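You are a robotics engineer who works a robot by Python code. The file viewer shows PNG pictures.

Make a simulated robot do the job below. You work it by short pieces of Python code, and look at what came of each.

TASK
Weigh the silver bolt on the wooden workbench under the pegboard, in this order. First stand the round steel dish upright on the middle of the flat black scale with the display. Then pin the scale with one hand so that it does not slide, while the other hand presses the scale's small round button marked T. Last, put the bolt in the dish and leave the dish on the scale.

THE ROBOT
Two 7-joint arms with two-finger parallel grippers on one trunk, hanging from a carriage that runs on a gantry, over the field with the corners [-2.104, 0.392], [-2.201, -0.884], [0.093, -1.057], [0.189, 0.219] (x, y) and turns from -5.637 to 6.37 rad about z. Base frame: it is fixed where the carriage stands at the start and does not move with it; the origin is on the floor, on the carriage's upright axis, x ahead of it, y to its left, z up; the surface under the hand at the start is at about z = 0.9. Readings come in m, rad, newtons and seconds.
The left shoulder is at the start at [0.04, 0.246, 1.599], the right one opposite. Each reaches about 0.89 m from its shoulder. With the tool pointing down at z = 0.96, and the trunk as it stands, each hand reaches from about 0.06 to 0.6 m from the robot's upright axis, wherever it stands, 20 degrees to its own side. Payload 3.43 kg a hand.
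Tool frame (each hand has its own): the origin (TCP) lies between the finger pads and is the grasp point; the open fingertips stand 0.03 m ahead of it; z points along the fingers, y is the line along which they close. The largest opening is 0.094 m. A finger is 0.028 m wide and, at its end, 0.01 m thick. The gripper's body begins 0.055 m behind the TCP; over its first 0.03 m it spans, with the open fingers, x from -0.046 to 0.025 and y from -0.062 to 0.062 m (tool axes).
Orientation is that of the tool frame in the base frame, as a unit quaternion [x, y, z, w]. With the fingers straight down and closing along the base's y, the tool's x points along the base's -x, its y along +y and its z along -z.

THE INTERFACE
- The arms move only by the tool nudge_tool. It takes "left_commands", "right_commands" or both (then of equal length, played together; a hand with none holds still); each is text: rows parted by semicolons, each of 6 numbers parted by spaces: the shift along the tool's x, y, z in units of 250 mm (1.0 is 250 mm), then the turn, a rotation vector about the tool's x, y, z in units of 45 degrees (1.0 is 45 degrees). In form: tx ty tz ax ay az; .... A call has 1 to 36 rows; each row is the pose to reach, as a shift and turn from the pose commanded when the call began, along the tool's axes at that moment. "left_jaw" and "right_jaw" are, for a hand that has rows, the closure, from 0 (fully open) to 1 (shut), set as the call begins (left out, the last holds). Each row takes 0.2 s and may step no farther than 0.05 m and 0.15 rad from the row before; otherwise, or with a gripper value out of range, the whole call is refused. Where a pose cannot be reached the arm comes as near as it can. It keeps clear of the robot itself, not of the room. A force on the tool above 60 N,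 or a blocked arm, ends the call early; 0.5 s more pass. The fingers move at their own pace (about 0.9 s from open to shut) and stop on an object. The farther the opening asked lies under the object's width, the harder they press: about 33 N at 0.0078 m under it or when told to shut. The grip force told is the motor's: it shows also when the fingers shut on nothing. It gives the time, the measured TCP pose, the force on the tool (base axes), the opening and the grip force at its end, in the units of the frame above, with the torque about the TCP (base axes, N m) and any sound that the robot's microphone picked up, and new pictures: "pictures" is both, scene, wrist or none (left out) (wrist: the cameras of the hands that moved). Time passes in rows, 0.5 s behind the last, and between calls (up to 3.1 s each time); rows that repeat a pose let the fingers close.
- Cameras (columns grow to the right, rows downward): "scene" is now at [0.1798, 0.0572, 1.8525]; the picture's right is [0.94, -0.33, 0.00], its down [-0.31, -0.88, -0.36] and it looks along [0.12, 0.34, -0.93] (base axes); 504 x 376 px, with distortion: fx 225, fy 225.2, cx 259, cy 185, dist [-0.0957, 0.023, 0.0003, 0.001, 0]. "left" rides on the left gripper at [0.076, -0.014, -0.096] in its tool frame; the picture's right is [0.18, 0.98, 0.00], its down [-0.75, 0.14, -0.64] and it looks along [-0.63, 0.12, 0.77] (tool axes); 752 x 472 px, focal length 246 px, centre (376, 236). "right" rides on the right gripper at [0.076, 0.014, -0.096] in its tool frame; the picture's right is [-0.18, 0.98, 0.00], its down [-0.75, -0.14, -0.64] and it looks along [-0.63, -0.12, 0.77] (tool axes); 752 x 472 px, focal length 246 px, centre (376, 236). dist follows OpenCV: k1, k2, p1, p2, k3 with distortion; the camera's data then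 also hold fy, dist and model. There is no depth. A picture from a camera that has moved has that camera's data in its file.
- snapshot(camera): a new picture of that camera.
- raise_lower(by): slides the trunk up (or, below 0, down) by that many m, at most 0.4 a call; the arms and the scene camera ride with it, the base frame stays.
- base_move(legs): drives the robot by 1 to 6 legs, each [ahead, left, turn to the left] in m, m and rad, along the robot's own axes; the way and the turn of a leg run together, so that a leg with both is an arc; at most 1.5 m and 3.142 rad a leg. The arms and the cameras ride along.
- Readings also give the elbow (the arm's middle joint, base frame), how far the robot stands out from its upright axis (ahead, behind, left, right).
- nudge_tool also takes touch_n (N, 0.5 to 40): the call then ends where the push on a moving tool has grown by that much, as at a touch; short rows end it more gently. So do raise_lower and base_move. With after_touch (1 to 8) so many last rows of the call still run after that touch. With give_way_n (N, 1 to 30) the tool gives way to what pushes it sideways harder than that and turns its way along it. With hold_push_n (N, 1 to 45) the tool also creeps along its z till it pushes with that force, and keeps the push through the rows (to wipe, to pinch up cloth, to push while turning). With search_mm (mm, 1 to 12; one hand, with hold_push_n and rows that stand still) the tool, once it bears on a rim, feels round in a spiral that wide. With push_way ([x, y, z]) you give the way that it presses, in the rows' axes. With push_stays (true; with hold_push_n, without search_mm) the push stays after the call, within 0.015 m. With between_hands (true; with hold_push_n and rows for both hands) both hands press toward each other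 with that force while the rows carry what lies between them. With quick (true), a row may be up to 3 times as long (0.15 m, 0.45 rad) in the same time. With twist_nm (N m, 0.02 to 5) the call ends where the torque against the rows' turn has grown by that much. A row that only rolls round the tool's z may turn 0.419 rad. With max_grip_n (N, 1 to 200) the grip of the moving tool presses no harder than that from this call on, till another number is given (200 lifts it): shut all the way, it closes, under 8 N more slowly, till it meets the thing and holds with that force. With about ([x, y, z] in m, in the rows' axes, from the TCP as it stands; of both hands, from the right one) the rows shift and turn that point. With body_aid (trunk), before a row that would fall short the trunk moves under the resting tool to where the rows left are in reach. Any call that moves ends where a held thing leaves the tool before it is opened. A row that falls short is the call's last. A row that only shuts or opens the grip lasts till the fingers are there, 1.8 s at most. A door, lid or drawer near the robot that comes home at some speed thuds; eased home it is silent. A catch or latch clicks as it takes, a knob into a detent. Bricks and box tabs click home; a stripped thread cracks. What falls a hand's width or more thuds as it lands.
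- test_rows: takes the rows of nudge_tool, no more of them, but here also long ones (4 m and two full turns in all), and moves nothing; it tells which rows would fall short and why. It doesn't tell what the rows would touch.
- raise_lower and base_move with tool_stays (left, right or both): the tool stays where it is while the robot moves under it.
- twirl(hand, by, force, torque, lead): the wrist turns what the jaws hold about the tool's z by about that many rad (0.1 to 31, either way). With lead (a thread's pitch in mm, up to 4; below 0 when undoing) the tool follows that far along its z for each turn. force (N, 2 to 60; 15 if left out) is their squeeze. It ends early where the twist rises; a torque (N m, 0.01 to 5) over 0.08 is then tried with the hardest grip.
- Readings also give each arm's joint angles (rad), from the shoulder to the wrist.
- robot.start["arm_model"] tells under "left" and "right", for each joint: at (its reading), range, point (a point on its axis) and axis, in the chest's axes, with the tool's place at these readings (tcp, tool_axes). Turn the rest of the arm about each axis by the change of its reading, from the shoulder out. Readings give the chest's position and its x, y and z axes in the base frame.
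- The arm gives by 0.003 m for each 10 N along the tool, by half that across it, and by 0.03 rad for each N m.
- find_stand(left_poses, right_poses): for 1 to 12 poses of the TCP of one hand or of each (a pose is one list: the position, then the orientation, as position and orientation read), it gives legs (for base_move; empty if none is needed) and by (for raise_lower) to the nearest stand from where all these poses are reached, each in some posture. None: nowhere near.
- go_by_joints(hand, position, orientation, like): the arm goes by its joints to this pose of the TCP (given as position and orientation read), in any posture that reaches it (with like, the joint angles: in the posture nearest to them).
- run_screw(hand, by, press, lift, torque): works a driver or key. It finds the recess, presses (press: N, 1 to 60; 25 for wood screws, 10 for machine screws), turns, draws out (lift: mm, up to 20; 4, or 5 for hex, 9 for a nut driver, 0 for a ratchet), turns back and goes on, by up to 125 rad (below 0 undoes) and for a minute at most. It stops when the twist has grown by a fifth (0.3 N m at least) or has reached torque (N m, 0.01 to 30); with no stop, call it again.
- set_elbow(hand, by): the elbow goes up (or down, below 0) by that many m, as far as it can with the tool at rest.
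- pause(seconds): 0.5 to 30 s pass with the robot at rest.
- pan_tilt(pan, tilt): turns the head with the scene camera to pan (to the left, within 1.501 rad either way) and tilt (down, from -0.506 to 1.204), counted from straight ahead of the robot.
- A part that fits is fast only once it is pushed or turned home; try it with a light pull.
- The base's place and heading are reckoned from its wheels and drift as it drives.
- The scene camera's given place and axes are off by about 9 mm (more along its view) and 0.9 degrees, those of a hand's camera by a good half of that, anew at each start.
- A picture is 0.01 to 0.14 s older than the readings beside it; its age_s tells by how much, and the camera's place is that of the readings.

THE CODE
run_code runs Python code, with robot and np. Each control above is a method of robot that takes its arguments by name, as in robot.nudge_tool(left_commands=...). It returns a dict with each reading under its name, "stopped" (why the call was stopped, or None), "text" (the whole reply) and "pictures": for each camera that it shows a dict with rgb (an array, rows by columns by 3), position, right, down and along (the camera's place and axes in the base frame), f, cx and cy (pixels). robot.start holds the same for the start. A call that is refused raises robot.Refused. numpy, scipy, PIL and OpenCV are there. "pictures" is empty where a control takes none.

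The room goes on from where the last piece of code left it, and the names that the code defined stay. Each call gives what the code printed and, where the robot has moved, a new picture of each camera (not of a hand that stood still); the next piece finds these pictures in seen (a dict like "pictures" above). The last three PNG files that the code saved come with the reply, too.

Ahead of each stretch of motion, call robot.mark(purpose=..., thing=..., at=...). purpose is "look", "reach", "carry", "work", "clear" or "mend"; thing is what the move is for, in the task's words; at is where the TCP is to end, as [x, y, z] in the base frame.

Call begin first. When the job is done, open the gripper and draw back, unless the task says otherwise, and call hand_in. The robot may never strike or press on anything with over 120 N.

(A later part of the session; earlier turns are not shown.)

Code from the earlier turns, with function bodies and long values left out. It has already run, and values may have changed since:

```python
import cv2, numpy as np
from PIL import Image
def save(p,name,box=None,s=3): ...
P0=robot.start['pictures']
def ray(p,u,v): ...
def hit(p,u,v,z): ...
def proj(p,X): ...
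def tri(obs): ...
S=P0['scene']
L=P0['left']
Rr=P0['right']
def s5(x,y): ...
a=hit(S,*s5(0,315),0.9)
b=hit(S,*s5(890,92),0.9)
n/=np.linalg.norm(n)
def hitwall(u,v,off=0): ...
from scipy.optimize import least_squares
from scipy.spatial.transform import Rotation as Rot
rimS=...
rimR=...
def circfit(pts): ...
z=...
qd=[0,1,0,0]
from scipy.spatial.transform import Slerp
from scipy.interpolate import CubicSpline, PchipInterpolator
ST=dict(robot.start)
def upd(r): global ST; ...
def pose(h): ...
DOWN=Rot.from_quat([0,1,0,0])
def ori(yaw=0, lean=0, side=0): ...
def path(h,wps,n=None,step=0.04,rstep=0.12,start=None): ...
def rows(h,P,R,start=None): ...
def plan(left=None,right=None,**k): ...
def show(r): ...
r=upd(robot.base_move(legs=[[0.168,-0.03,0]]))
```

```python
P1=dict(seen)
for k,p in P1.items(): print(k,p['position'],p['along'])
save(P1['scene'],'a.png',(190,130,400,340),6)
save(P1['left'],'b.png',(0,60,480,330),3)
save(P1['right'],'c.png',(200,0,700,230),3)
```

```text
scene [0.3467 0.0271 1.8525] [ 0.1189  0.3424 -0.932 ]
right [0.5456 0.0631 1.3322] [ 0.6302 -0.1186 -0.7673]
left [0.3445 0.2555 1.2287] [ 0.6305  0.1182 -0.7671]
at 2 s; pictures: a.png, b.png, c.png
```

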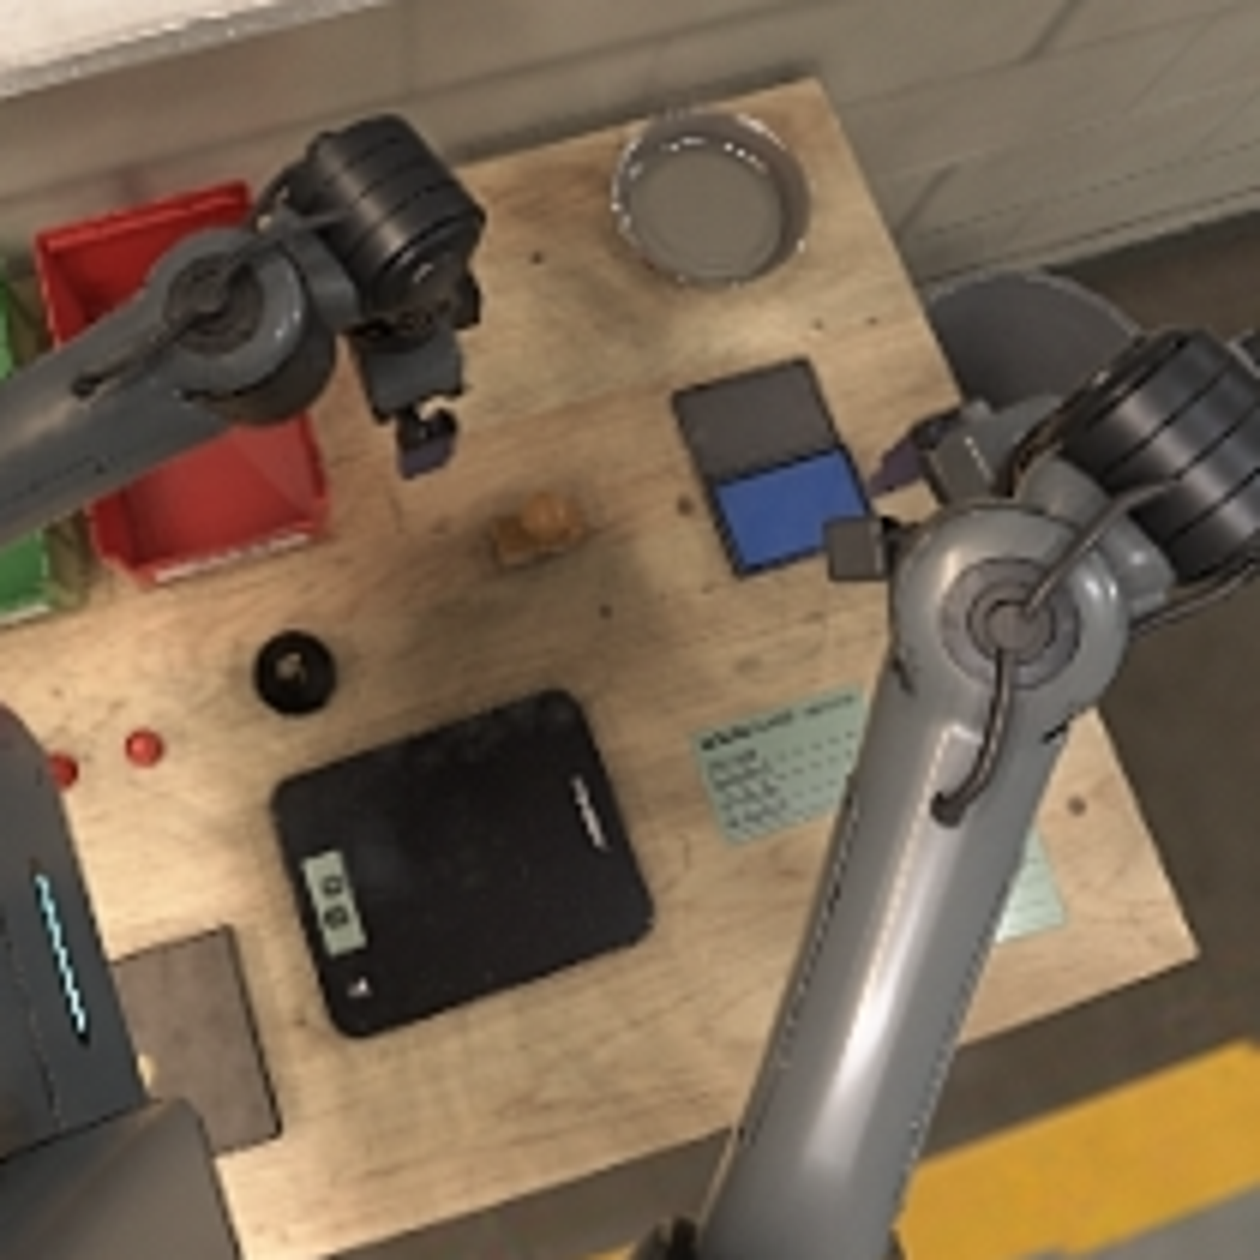

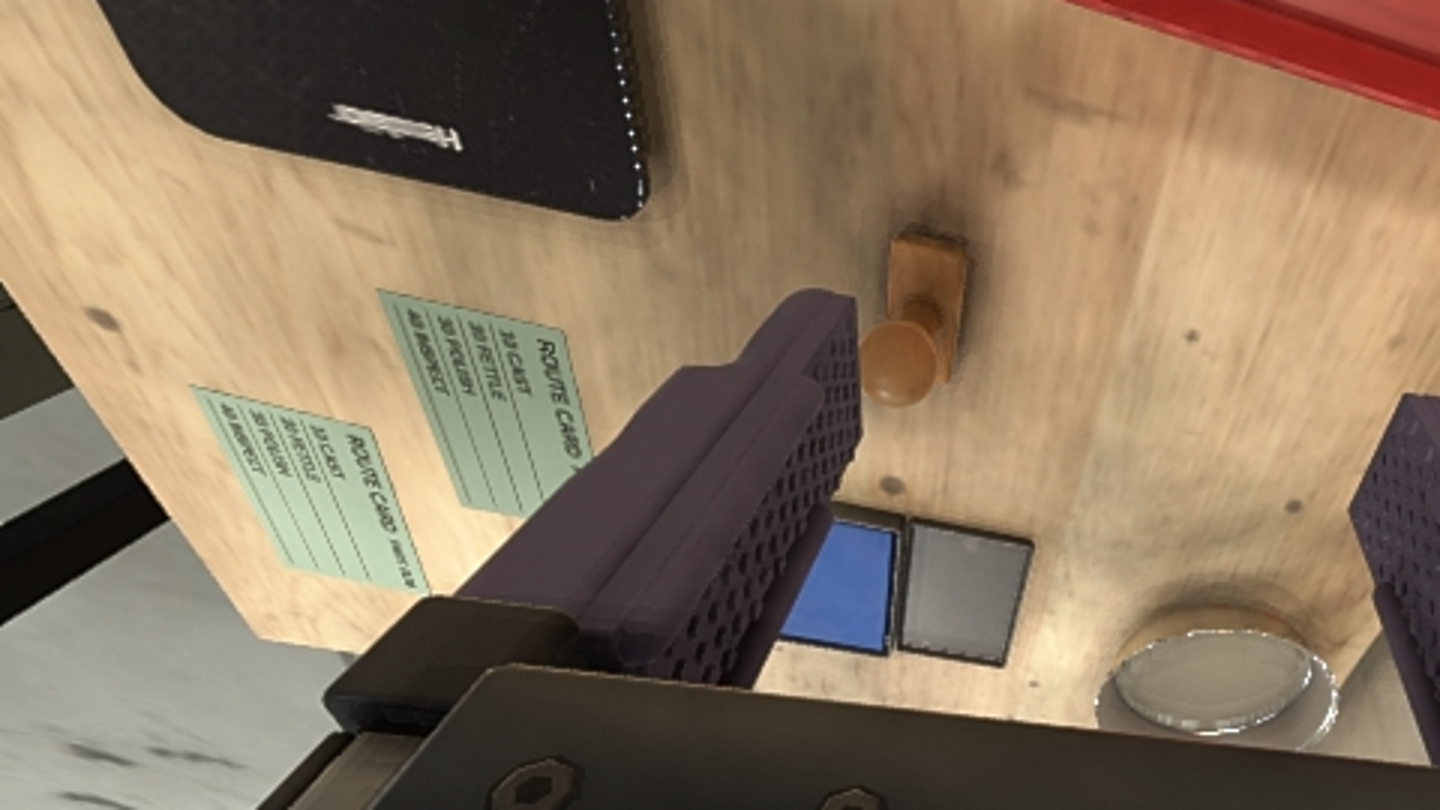

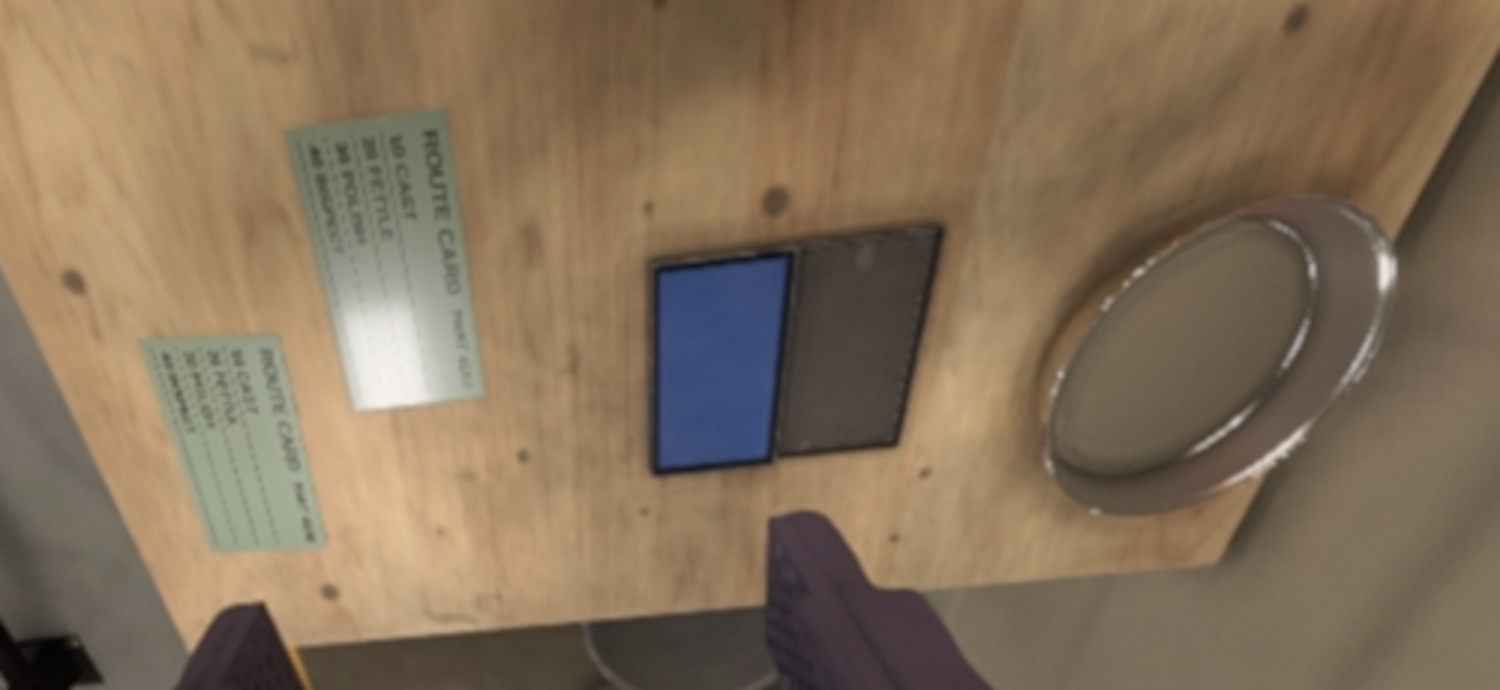

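```python
IM={'S0':('scene',P0['scene'],(180,120,5),0),'L0':('left',P0['left'],(0,0,4),0),'R0':('right',P0['right'],(200,0,3),0),
    'S1':('scene',P1['scene'],(190,130,6),1),'L1':('left',P1['left'],(0,60,3),1),'R1':('right',P1['right'],(200,0,3),1)}
def px(k,xy):
    a,b,s=IM[k][2]; return (a+xy[0]/s,b+xy[1]/s)
TAB={'K1':dict(S0=(968,851),L0=(317,1003),R0=(176,574),L1=(102,319),R1=(73,282)),
'K2':dict(S0=(675,237),R0=(1102,421),S1=(537,257),L1=(1294,507),R1=(1296,18)),
'K3':dict(S0=(1133,679),R0=(366,772),S1=(1077,806),R1=(330,592)),
'K4':dict(R0=(719,526),S1=(686,506),L1=(892,486),R1=(776,201)),
'K5':dict(S0=(626,342),R0=(989,279),L1=(1191,336)),
'K6':dict(R0=(627,407),S1=(605,611),R1=(658,2)),
'1A':dict(R0=(346,486),S1=(735,845),L1=(376,289),R1=(286,130),L0=(600,981)),
'1B':dict(R0=(467,473),S1=(691,733),L1=(564,328),R1=(446,110)),
'1C':dict(R0=(391,653),L1=(464,507),R1=(354,411)),
'1D':dict(R0=(494,646),R1=(485,398)),
'2A':dict(S0=(993,812),L0=(400,1056),L1=(190,385),R1=(139,340)),
'2B':dict(S0=(961,716),R0=(333,606),L1=(371,427),R1=(279,334)),
'2C':dict(S0=(1130,773),S1=(1067,925),L1=(287,567),R1=(212,551)),
'2D':dict(S0=(1098,683),R0=(365,742),R1=(327,548),L1=(429,595)),
'TB':dict(S0=(890,92),S1=(817,78),R0=(1093,753),R1=(1220,563)),
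'TF':dict(S0=(1235,798),S1=(1198,957),L1=(260,638)),
'K7':dict(S0=(517,860),S1=(302,1022),L0=(105,78))}
FREE={'T':dict(S0=(567,832),S1=(359,989),L0=(172,300)),
'logo':dict(S1=(590,813),L0=(637,878),L1=(397,127),R0=(385,333)),
'ball':dict(S0=(706,443),S1=(546,514),L0=(1122,1095),L1=(898,364),R0=(780,368)),
'dA':dict(S0=(514,729),S1=(301,859),L0=(531,331)),'dB':dict(S0=(545,718),S1=(336,849),L0=(560,432)),
'dC':dict(S0=(571,797),S1=(367,945),L0=(316,378)),'dD':dict(S0=(540,807),S1=(331,957),L0=(262,271))}
RIM={'S0':[(u+.5,v+.5) for u,v in rimS],'R0':[(u+.5,v+.5) for u,v in rimR],
 'R1':[px('R1',q) for q in [(1047,462),(1057,380),(1107,303),(1140,270),(1172,243),(1310,197),(1350,205),(1386,265),(1352,375),(1290,443),(1255,470),(1096,511)]],
 'L1':[px('L1',q) for q in [(1097,703),(1110,675),(1150,646),(1200,631),(1250,631),(1300,648),(1325,672),(1336,705),(1322,733)]],
 'S1':[px('S1',q) for q in [(614,200),(630,150),(750,120),(780,143),(808,200),(790,257),(735,283),(680,277),(635,245)]]}
CAMS=['scene','left','right']
def corr(p,e,dp=np.zeros(3),dyaw=0):
    B=np.array([p['right'],p['down'],p['along']]).T
    B2=B@Rot.from_rotvec(e[3:]).as_matrix()
    B2=Rot.from_euler('z',dyaw).as_matrix()@B2
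    q=dict(p);q['position']=p['position']+B@e[:3]+dp;q['right'],q['down'],q['along']=B2.T
    return q
def BA(nst,zprior=(0.9,0.01)):
    tn=list(TAB);fn=list(FREE)
    x0=np.r_[np.zeros(18),np.zeros(3*nst),0.9,0.724,0.389,0.933,0.075,
      np.concatenate([hit(IM[k][1],*px(k,q),0.9)[:2] for n in tn for k,q in [list(TAB[n].items())[0]]]),
      np.concatenate([hit(IM[k][1],*px(k,q),0.92) for n in fn for k,q in [list(FREE[n].items())[0]]])]
    def un(x):
        E={c:x[6*i:6*i+6] for i,c in enumerate(CAMS)};D=np.vstack([np.zeros(3),x[18:18+3*nst].reshape(-1,3)]);i=18+3*nst
        z=x[i];dish=x[i+1:i+5];i+=5
        X={n:np.r_[x[i+2*j:i+2*j+2],z] for j,n in enumerate(tn)};i+=2*len(tn)
        X.update({n:x[i+3*j:i+3*j+3] for j,n in enumerate(fn)})
        C={k:corr(v[1],E[v[0]],np.r_[D[v[3]][:2],0],D[v[3]][2]) for k,v in IM.items()}
        return E,D,z,dish,X,C
    def res(x):
        E,D,z,dish,X,C=un(x);o=[]
        for n,ob in {**TAB,**FREE}.items():
            for k,q in ob.items(): o+=list((proj(C[k],X[n])[0]-px(k,q))/0.6)
        for k,pts in RIM.items():
            for u,v in pts:
                h=hit(C[k],u,v,dish[2]);o.append((np.linalg.norm(h[:2]-dish[:2])-dish[3])/(0.003*np.linalg.norm(h-C[k]['position'])))
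        for c in CAMS:
            s=1 if c=='scene' else .55
            o+=list(E[c][:3]/(0.006*s))+list(E[c][3:]/(0.009*s))
        o+=list((D[1:]/[0.003,0.003,0.003]).ravel());o.append((z-zprior[0])/zprior[1])
        return np.array(o)
    s=least_squares(res,x0,loss='soft_l1',x_scale=0.01)
    print('rms',np.sqrt(np.mean(s.fun**2)),'max',np.abs(s.fun).max())
    return un(s.x)
E,D,zt,dish,X,C=BA(1)
print(E,D,zt,dish);print({k:X[k] for k in FREE})
```

```text
rms 0.5393489603185938 max 2.656937190482533
{'scene': array([-0.0006,  0.0073, -0.0018,  0.0024,  0.0002,  0.0181]), 'left': array([ 0.0007,  0.0001,  0.006 ,  0.0072, -0.0006, -0.0002]), 'right': array([ 0.0001,  0.0003, -0.0026,  0.0114,  0.0033, -0.0014])} [[ 0.      0.      0.    ]
 [ 0.0004  0.0013 -0.0019]] 0.9047997614462006 [0.7093 0.3792 0.9445 0.0731]
{'T': array([ 0.2765, -0.0428,  0.9253]), 'logo': array([0.454 , 0.0067, 0.9238]), 'ball': array([0.4947, 0.1945, 0.9648]), 'dA': array([0.2676, 0.0432, 0.9232]), 'dB': array([0.292 , 0.0418, 0.9246]), 'dC': array([ 0.2907, -0.02  ,  0.9218]), 'dD': array([ 0.2659, -0.0188,  0.9228])}
at 2 s; pictures: none, as the robot has not moved
```

```python
from PIL import ImageDraw
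def overlay(p,name,box,s,curves):
    im=Image.fromarray(p['rgb']).crop(box);im=im.resize((int(im.width*s),int(im.height*s)),Image.BICUBIC);d=ImageDraw.Draw(im)
    for pts,col in curves:
        for u,v in proj(p,np.array(pts)):
            x,y=(u-box[0])*s,(v-box[1])*s; d.ellipse([x-1.5,y-1.5,x+1.5,y+1.5],fill=col)
    im.save(name)
def circ(c,r,z,n=72):
    a=np.linspace(0,2*np.pi,n,endpoint=False);return np.c_[c[0]+r*np.cos(a),c[1]+r*np.sin(a),np.full(n,z)]
cv=[(circ(dish,dish[3],dish[2]),'red'),(circ(dish,0.066,zt+0.006),'cyan'),(circ(dish,0.058,zt+0.002),'yellow')]
overlay(C['L1'],'a.png',(355,250,460,320),12,cv)
overlay(C['R1'],'b.png',(535,55,675,180),9,cv)
yaw=-25
az=np.radians(yaw-90);rad=np.array([np.cos(az),np.sin(az),0])
G=np.r_[dish[:2],0]+rad*(dish[3]-0.003)+[0,0,0.951]
print(G)
cm=plan(left=[(G+[0,0,0.075],ori(yaw))],right=[([0.47,-0.22,1.15],ori(0))])
print(robot.test_rows(**cm)['text'])
cm2=plan(left=[(G+[0,0,0.075],ori(yaw)),(G,ori(yaw))])
print(robot.test_rows(**cm2)['text'])
```

```text
[0.6797 0.3156 0.951 ]
right hand would fall short: row 9 (row 9: the arm would meet the robot's body; short by 0.024 m and 0.0 rad; another posture of the arm reaches the last pose; with body_aid the robot looks for a place from which the rows are in reach)
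left hand would fall short: row 1, 2, 3, 4, 5, 6, 7, 8, 9, 10 (row 1: the arm would meet the robot's body; short by 0.006 m and 0.0 rad; another posture of the arm reaches the last pose; with body_aid the robot looks for a place from which the rows are in reach)
at 2 s; pictures: scene, a.png, b.png
```

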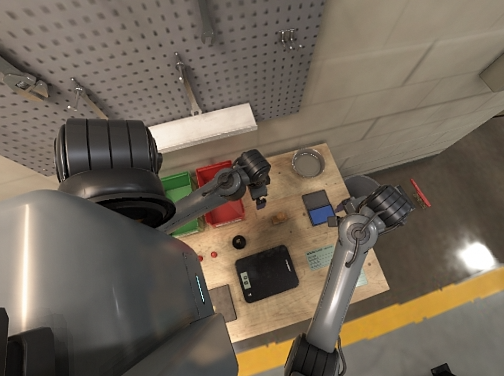

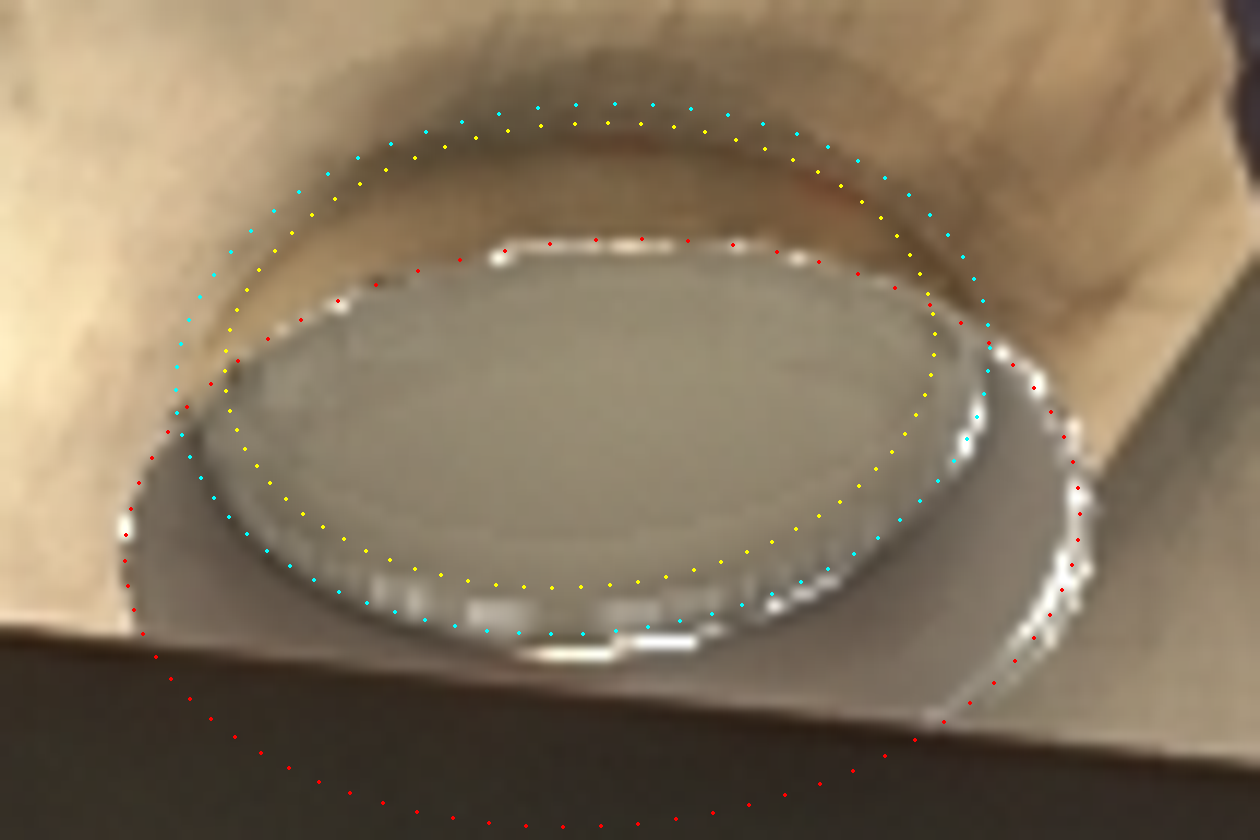

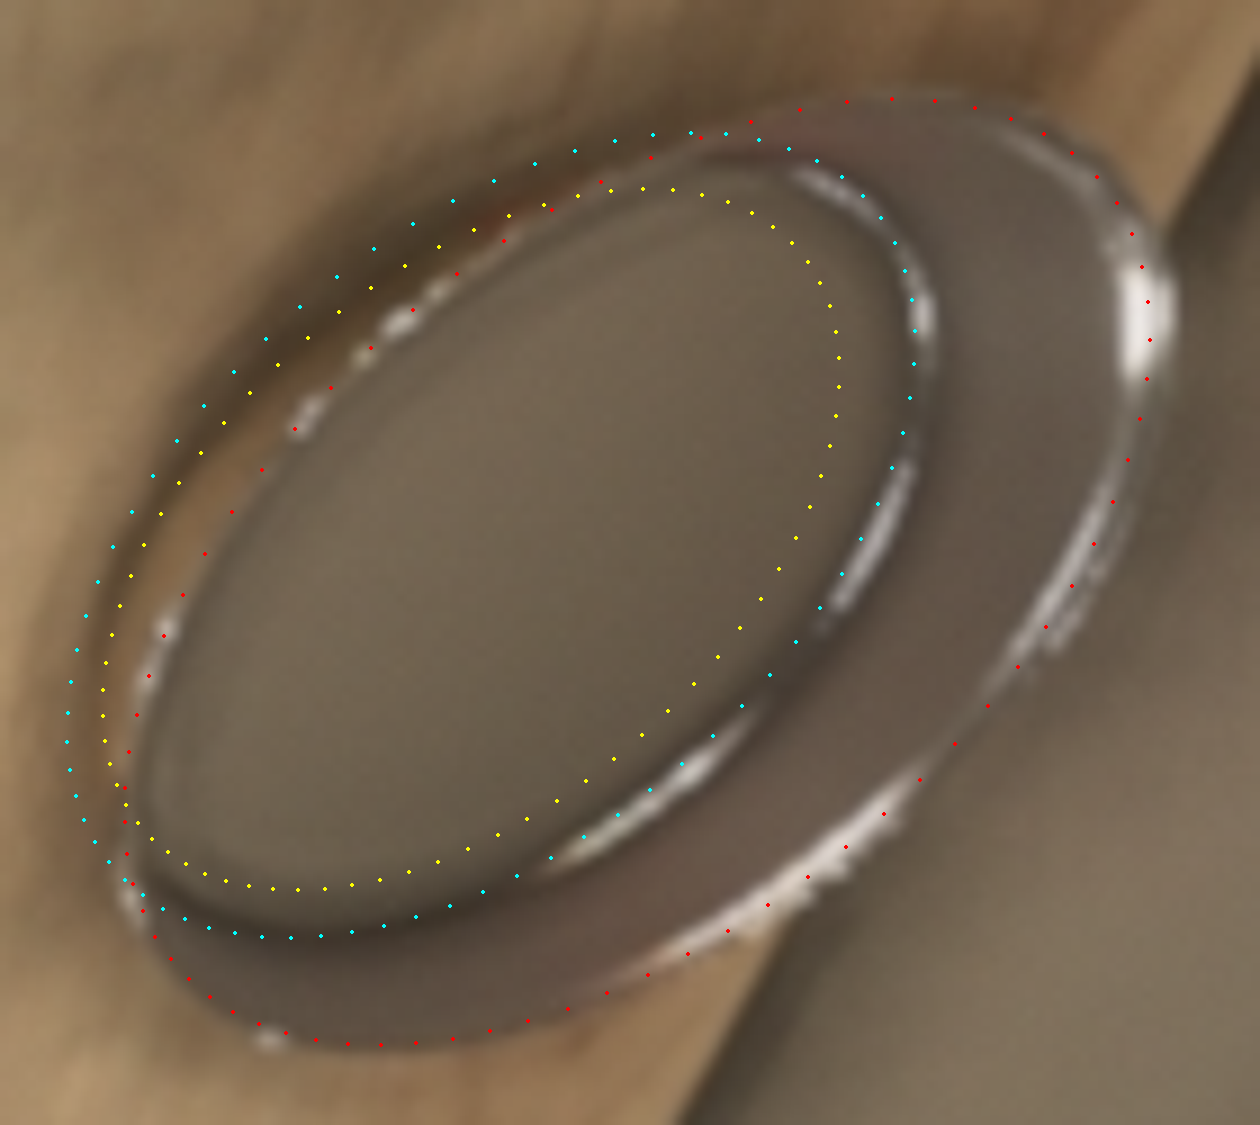

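```python
def T(**k):
    r=robot.test_rows(**plan(**k)); return r['text']
print(1,T(left=[(G+[0,0,0.075],ori(yaw))]))
print(2,T(left=[([0.55,0.30,1.10],ori(-10)),(G+[0,0,0.075],ori(yaw))]))
print(3,T(left=[(G+[0,0,0.075],ori(yaw,10))]))
print(4,T(left=[(G+[0,0,0.075],ori(yaw,0,12))]))
for tgt in ([0.47,-0.26,1.15],[0.5,-0.25,1.15],[0.5,-0.28,1.12],[0.52,-0.22,1.15]):
    print(tgt,T(right=[(tgt,ori(0))]))
print(5,T(left=[(G+[0,0,0.075],ori(yaw))],right=[([0.5,-0.26,1.15],ori(0))]))
print(6,T(left=[(G+[0,0,0.075],ori(yaw)),(G,ori(yaw))],right=[([0.5,-0.26,1.15],ori(0))]))
```

```text
1 every row is in reach
2 left hand would fall short: row 1, 2, 3, 4, 5, 6, 7, 8, 9, 10 (row 1: the arm would meet the robot's body; short by 0.005 m and 0.0 rad; another posture of the arm reaches the last pose; with body_aid the robot looks for a place from which the rows are in reach)
3 every row is in reach
4 every row is in reach
[0.47, -0.26, 1.15] right hand would fall short: row 8, 9, 10, 11, 12 (row 8: the arm would meet the robot's body; short by 0.029 m and 0.0 rad; another posture of the arm reaches the last pose; with body_aid the robot looks for a place from which the rows are in reach)
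[0.5, -0.25, 1.15] right hand would fall short: row 7, 8, 9, 10, 11 (row 7: the arm would meet the robot's body; short by 0.029 m and 0.0 rad; another posture of the arm reaches the last pose; with body_aid the robot looks for a place from which the rows are in reach)
[0.5, -0.28, 1.12] right hand would fall short: row 8 (row 8: the arm would meet the robot's body; short by 0.042 m and 0.0 rad; another posture of the arm reaches the last pose; with body_aid the robot looks for a place from which the rows are in reach)
[0.52, -0.22, 1.15] right hand would fall short: row 8, 9, 10 (row 8: the arm would meet the robot's body; short by 0.039 m and 0.0 rad; another posture of the arm reaches the last pose; with body_aid the robot looks for a place from which the rows are in reach)
5 right hand would fall short: row 7, 8, 9, 10, 11 (row 7: the arm would meet the robot's body; short by 0.031 m and 0.0 rad; another posture of the arm reaches the last pose; with body_aid the robot looks for a place from which the rows are in reach)
6 left hand would fall short: row 1, 2, 3, 4, 5, 6, 7, 8, 9, 10 (row 1: the arm would meet the robot's body; short by 0.006 m and 0.0 rad; another posture of the arm reaches the last pose; with body_aid the robot looks for a place from which the rows are in reach)
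right hand would fall short: row 8, 10, 11, 12, 13, 14 (row 8: the arm would meet the robot's body; short by 0.01 m and 0.0 rad; another posture of the arm reaches the last pose; with body_aid the robot looks for a place from which the rows are in reach)
at 2 s; pictures: scene
```

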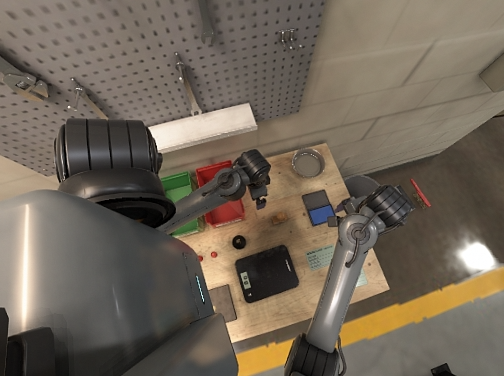

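```python
AM=robot.start['arm_model']
def fk(h,q,pts=False):
    m=AM[h];R=np.eye(3);t=np.zeros(3);J=[]
    for i in range(7):
        p=np.array(m['point'][i]);a=np.array(m['axis'][i]);a=a/np.linalg.norm(a)
        J.append(R@p+t)
        Ri=Rot.from_rotvec(a*(q[i]-m['at'][i])).as_matrix()
        t=R@(p-Ri@p)+t;R=R@Ri
    P=R@np.array(m['tcp'])+t;Q=R@np.array(m['tool_axes']).T
    return (P,Rot.from_matrix(Q),np.array(J))
def chest(): return np.array(ST['chest position']),Rot.from_matrix(np.array(ST['chest axes']).T)
def ik(h,p,R,q0,ch=None,ey=None,w=0.002):
    cp,cR=ch or chest();pl=cR.inv().apply(np.array(p)-cp);Rl=cR.inv()*R
    rg=np.array(AM[h]['range'])
    def f(q):
        P,Q,J=fk(h,q);o=np.r_[(P-pl),0.3*(Q.inv()*Rl).as_rotvec(),w*(q-q0)]
        if ey is not None:o=np.r_[o,0.1*(J[3][1]-ey)]
        return o
    s=least_squares(f,np.clip(q0,rg[:,0]+.02,rg[:,1]-.02),bounds=(rg[:,0]+.01,rg[:,1]-.01))
    P,Q,J=fk(h,s.x)
    return s.x,np.linalg.norm(P-pl),cR.apply(J[3])+cp
for h in('left','right'):
    P,Q,J=fk(h,ST[h+'_joint angles']);print(P+chest()[0],ST[h+'_position'],J[3]+chest()[0])
qr=np.array(ST['right_joint angles']);ql=np.array(ST['left_joint angles'])
for tgt in ([0.52,-0.24,1.12],[0.55,-0.25,1.10]):
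  for ey in(-0.28,-0.33,-0.38):
    print(tgt,ey,ik('right',tgt,ori(0),np.array([0,0.3,0,1.6,0,-1.6,0]),ey=ey))
print(ik('left',G+[0,0,.075],ori(yaw,0,12),ql))
print(ik('left',G,ori(yaw,0,12),ql))
print(ik('left',G,ori(yaw,0,0),ql))
```

```text
[0.4196 0.2705 1.1326] [0.4193, 0.2697, 1.1332] [0.0658 0.1993 1.2889]
[0.6227 0.0498 1.2364] [0.623, 0.0494, 1.2373] [ 0.3779 -0.1827  1.3194]
[0.52, -0.24, 1.12] -0.28 (array([-0.1984,  0.1164, -0.2286,  2.0094,  0.2973, -1.7992, -0.0424]), np.float64(3.1934937106303194e-06), array([ 0.17  , -0.3081,  1.2615]))
[0.52, -0.24, 1.12] -0.33 (array([-0.1058,  0.2741, -0.4529,  1.9776,  0.8175, -1.8425, -0.3095]), np.float64(3.531068915231108e-05), array([ 0.1998, -0.3544,  1.2672]))
[0.52, -0.24, 1.12] -0.38 (array([ 0.0722,  0.4371, -0.7399,  1.9172,  1.3278, -1.9513, -0.539 ]), np.float64(9.662711342879233e-05), array([ 0.2525, -0.4001,  1.2849]))
[0.55, -0.25, 1.1] -0.28 (array([-0.1114,  0.1101, -0.2355,  1.8723,  0.4505, -1.7562, -0.1965]), np.float64(1.3325967987134964e-05), array([ 0.1993, -0.3058,  1.2594]))
[0.55, -0.25, 1.1] -0.33 (array([ 0.0214,  0.2655, -0.511 ,  1.7994,  1.1326, -1.8382, -0.5965]), np.float64(0.00010766871688246498), array([ 0.241 , -0.35  ,  1.2679]))
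[0.55, -0.25, 1.1] -0.38 (array([ 0.1351,  0.361 , -0.6956,  1.7432,  1.4561, -1.9361, -0.7535]), np.float64(0.00045348244625602644), array([ 0.2741, -0.3767,  1.2804]))
(array([ 0.2095,  0.1771, -0.0644,  1.2671,  0.0338, -1.3857, -0.4352]), np.float64(3.463704468075774e-05), array([0.3066, 0.2743, 1.2781]))
(array([ 0.2916,  0.1483, -0.0888,  0.9431,  0.0642, -1.1442, -0.446 ]), np.float64(6.231256828294397e-05), array([0.3329, 0.2639, 1.2858]))
(array([ 0.3719,  0.0944,  0.1725,  0.8342, -0.0691, -1.2159, -0.5664]), np.float64(7.645897741715485e-05), array([0.3577, 0.2539, 1.2956]))
at 2 s; pictures: none, as the robot has not moved
```

```python
robot.mark(purpose='clear',thing='flat black scale',at=[0.52,-0.24,1.12])
r=upd(robot.go_by_joints(hand='right',position=[0.52,-0.24,1.12],orientation=[0,1,0,0],like=[-0.2,0.12,-0.23,2.0,0.3,-1.8,-0.04]))
print(r['stopped'],r['right_position'],r['right_joint angles'],r['right_elbow'])
Rg=ori(yaw,0,13);zt_=Rg.apply([0,0,1])
G=np.r_[dish[:2],0]+rad*(dish[3]+0.001)+[0,0,0.951]
pre=G-zt_*0.07
cm=plan(left=[(pre,Rg)])
t=robot.test_rows(**cm)['text'];print(t)
if t.startswith('every'):
    robot.mark(purpose='reach',thing='round steel dish',at=list(G))
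    r=upd(robot.nudge_tool(**cm,left_jaw=0.5));print(r['text'],pre)
```

```text
Traceback (most recent call last):
  File "code11", line 3, in <module>
    r=upd(robot.go_by_joints(hand='right',position=[0.52,-0.24,1.12],orientation=[0,1,0,0],like=[-0.2,0.12,-0.23,2.0,0.3,-1.8,-0.04]))
          ~~~~~~~~~~~~~~~~~~^^^^^^^^^^^^^^^^^^^^^^^^^^^^^^^^^^^^^^^^^^^^^^^^^^^^^^^^^^^^^^^^^^^^^^^^^^^^^^^^^^^^^^^^^^^^^^^^^^^^^^^^^
Refused: it found no way there; nothing moved
at 2 s; pictures: scene
```

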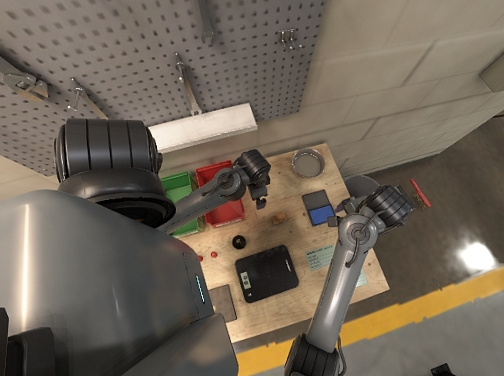

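```python
Rg=ori(yaw,0,13);zt_=Rg.apply([0,0,1])
G=np.r_[dish[:2],0]+rad*(dish[3]+0.001)+[0,0,0.951]
pre=G-zt_*0.07
for tgt in ([0.62,-0.24,1.12],[0.58,-0.25,1.08],[0.6,-0.3,1.15],[0.55,-0.28,1.2],[0.62,-0.2,1.08]):
  for o in (ori(0),ori(25),ori(0,0,15),ori(-25)):
    print(tgt,o.as_quat(),T(right=[(tgt,o)])[:130])
```

```text
[0.62, -0.24, 1.12] [0. 1. 0. 0.] every row is in reach
[0.62, -0.24, 1.12] [-0.2164  0.9763  0.      0.    ] right hand would fall short: row 3, 4, 5, 6, 7, 8, 9, 10 (row 3: the arm would meet the robot's body; short by 0.02 m and 0.035 ra
[0.62, -0.24, 1.12] [0.     0.9914 0.1305 0.    ] right hand would fall short: row 6, 7, 8, 9, 10 (row 6: the arm would meet the robot's body; short by 0.039 m and 0.035 rad; anoth
[0.62, -0.24, 1.12] [0.2164 0.9763 0.     0.    ] every row is in reach
[0.58, -0.25, 1.08] [0. 1. 0. 0.] every row is in reach
[0.58, -0.25, 1.08] [-0.2164  0.9763  0.      0.    ] right hand would fall short: row 3, 4, 5, 6 (row 3: the arm would meet the robot's body; short by 0.013 m and 0.017 rad; another p
[0.58, -0.25, 1.08] [0.     0.9914 0.1305 0.    ] right hand would fall short: row 9, 10 (row 9: the arm would meet the robot's body; short by 0.037 m and 0.035 rad; another postur
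[0.58, -0.25, 1.08] [0.2164 0.9763 0.     0.    ] every row is in reach
[0.6, -0.3, 1.15] [0. 1. 0. 0.] right hand would fall short: row 6, 7, 8, 9, 10, 11, 12 (row 6: the arm would meet the robot's body; short by 0.04 m and 0.0 rad; 
[0.6, -0.3, 1.15] [-0.2164  0.9763  0.      0.    ] right hand would fall short: row 3, 4, 5, 6, 7, 8, 9, 10, 11, 12 (row 3: the arm would meet the robot's body; short by 0.031 m and
[0.6, -0.3, 1.15] [0.     0.9914 0.1305 0.    ] right hand would fall short: row 4, 5, 6, 7, 8, 9, 10, 11, 12 (row 4: the arm would meet the robot's body; short by 0.019 m and 0.
[0.6, -0.3, 1.15] [0.2164 0.9763 0.     0.    ] every row is in reach
[0.55, -0.28, 1.2] [0. 1. 0. 0.] right hand would fall short: row 3, 4, 5, 6, 7, 8, 9, 10, 11 (row 3: the arm would meet the robot's body; short by 0.036 m and 0.0
[0.55, -0.28, 1.2] [-0.2164  0.9763  0.      0.    ] right hand would fall short: row 3, 4, 5, 6, 7, 8, 9, 10, 11 (row 3: the arm would meet the robot's body; short by 0.036 m and 0.0
[0.55, -0.28, 1.2] [0.     0.9914 0.1305 0.    ] right hand would fall short: row 5, 6, 7, 8, 9, 10, 11 (row 5: the arm would meet the robot's body; short by 0.038 m and 0.035 rad
[0.55, -0.28, 1.2] [0.2164 0.9763 0.     0.    ] right hand would fall short: row 3, 4, 5, 6, 7, 8, 9, 10, 11 (row 3: the arm would meet the robot's body; short by 0.036 m and 0.0
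[0.62, -0.2, 1.08] [0. 1. 0. 0.] every row is in reach
[0.62, -0.2, 1.08] [-0.2164  0.9763  0.      0.    ] right hand would fall short: row 3, 4, 5, 6, 7, 8, 9, 10 (row 3: the arm would meet the robot's body; short by 0.025 m and 0.035 r
[0.62, -0.2, 1.08] [0.     0.9914 0.1305 0.    ] right hand would fall short: row 8 (row 8: the arm would meet the robot's body; short by 0.009 m and 0.0 rad; another posture of t
[0.62, -0.2, 1.08] [0.2164 0.9763 0.     0.    ] every row is in reach
at 2 s; pictures: scene
```

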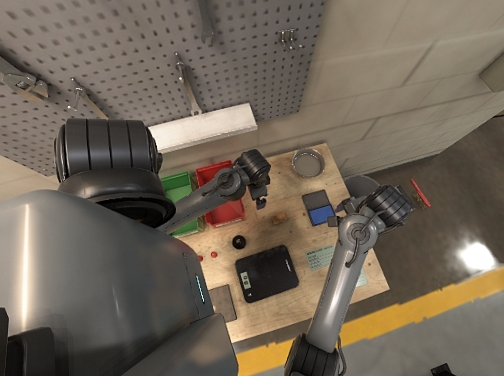

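```python
cm=plan(left=[(pre,Rg)],right=[([0.58,-0.25,1.08],ori(0))])
t=robot.test_rows(**cm)['text'];print(t)
if not t.startswith('every'):
    for n in (8,9,10,11,12):
        try:
            cm=plan(left=[(pre,Rg)],right=[([0.58,-0.25,1.08],ori(0))],n=n)
            t=robot.test_rows(**cm)['text'];print(n,t)
            if t.startswith('every'):break
        except robot.Refused as e: print(n,e)
if t.startswith('every'):
    robot.mark(purpose='reach',thing='round steel dish',at=[float(x) for x in G])
    r=upd(robot.nudge_tool(**cm,left_jaw=0.5));print(r['text'],pre)
```

```text
every row is in reach
t: 4.4
left_position: [0.6716, 0.2988, 1.0189]
left_orientation: [0.216, 0.97, 0.111, 0.024]
left_contact_force: [-0.2, 0.4, -0.5]
left_torque: [0.01, 0.03, 0.03]
left_width: 0.0471
left_grasp_force: 0.0
left_joint angles: [0.185, 0.199, -0.133, 1.29, -0.019, -1.375, -0.312]
left_elbow: [0.2999, 0.2777, 1.2772]
right_position: [0.5822, -0.2509, 1.0798]
right_orientation: [0.0, 1.0, 0.0, -0.001]
right_contact_force: [0.4, -0.8, 0.8]
right_torque: [0.0, -0.01, 0.02]
right_width: 0.0941
right_grasp_force: 0.1
right_joint angles: [-0.051, 0.024, -0.115, 1.738, 0.157, -1.686, -0.04]
right_elbow: [0.2183, -0.2801, 1.2593]
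left joints allow a turn about the tool's z of: [5.061, -2.967]
right joints allow a turn about the tool's z of: [3.84, -4.014]
trunk travel left (down, up): [-0.752, 0.029]
robot x, y, heading: [0.169, -0.0287, 0.003]
stands out: [0.547, 0.094, 0.37, 0.307]
chest position: [0.1671, -0.0298, 1.5978]
chest axes: [[1.0, -0.0001, 0.0], [0.0001, 1.0, 0.0], [0.0, 0.0, 1.0]]
head pan, tilt: [1.237, 1.201] [0.6713 0.2977 1.0192]
at 4 s; pictures: scene, right, left
```

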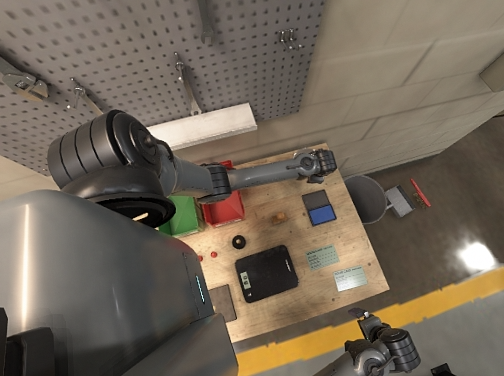

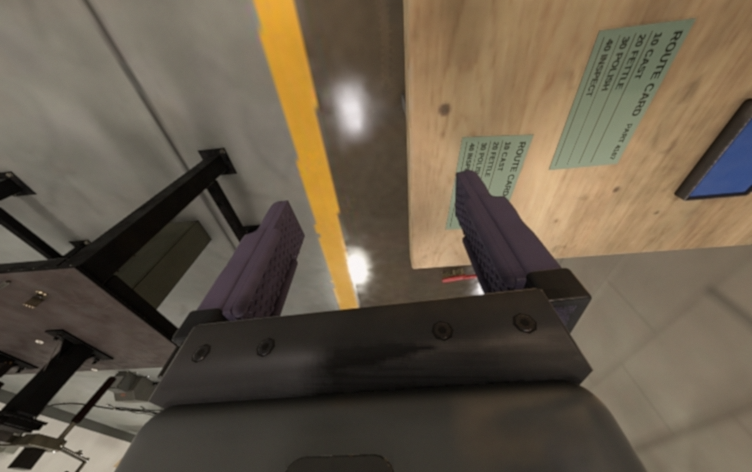

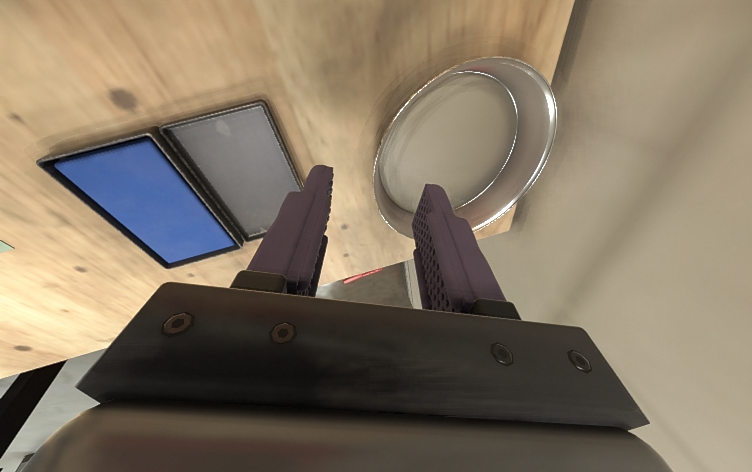

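```python
P2=dict(seen)
c2=corr(P2['left'],E['left'],np.r_[D[1][:2],0],D[1][2])
p,R=pose('left')
tips=[p+R.apply([x,y,z]) for y in(-0.0235,0.0235) for x in(-0.014,-0.007,0,0.007,0.014) for z in (0.03,)]
cv=[(circ(dish,dish[3],dish[2]),'red'),(circ(dish,0.063,zt+0.012),'cyan'),(circ(dish,0.055,zt+0.002),'yellow'),(tips,'lime')]
overlay(c2,'a.png',(290,40,580,260),5,cv)
save(P2['left'],'b.png',(0,0,400,380),3.5)
save(P2['right'],'c.png',(400,0,752,280),4)
```

```text
at 4 s; pictures: a.png, b.png, c.png
```

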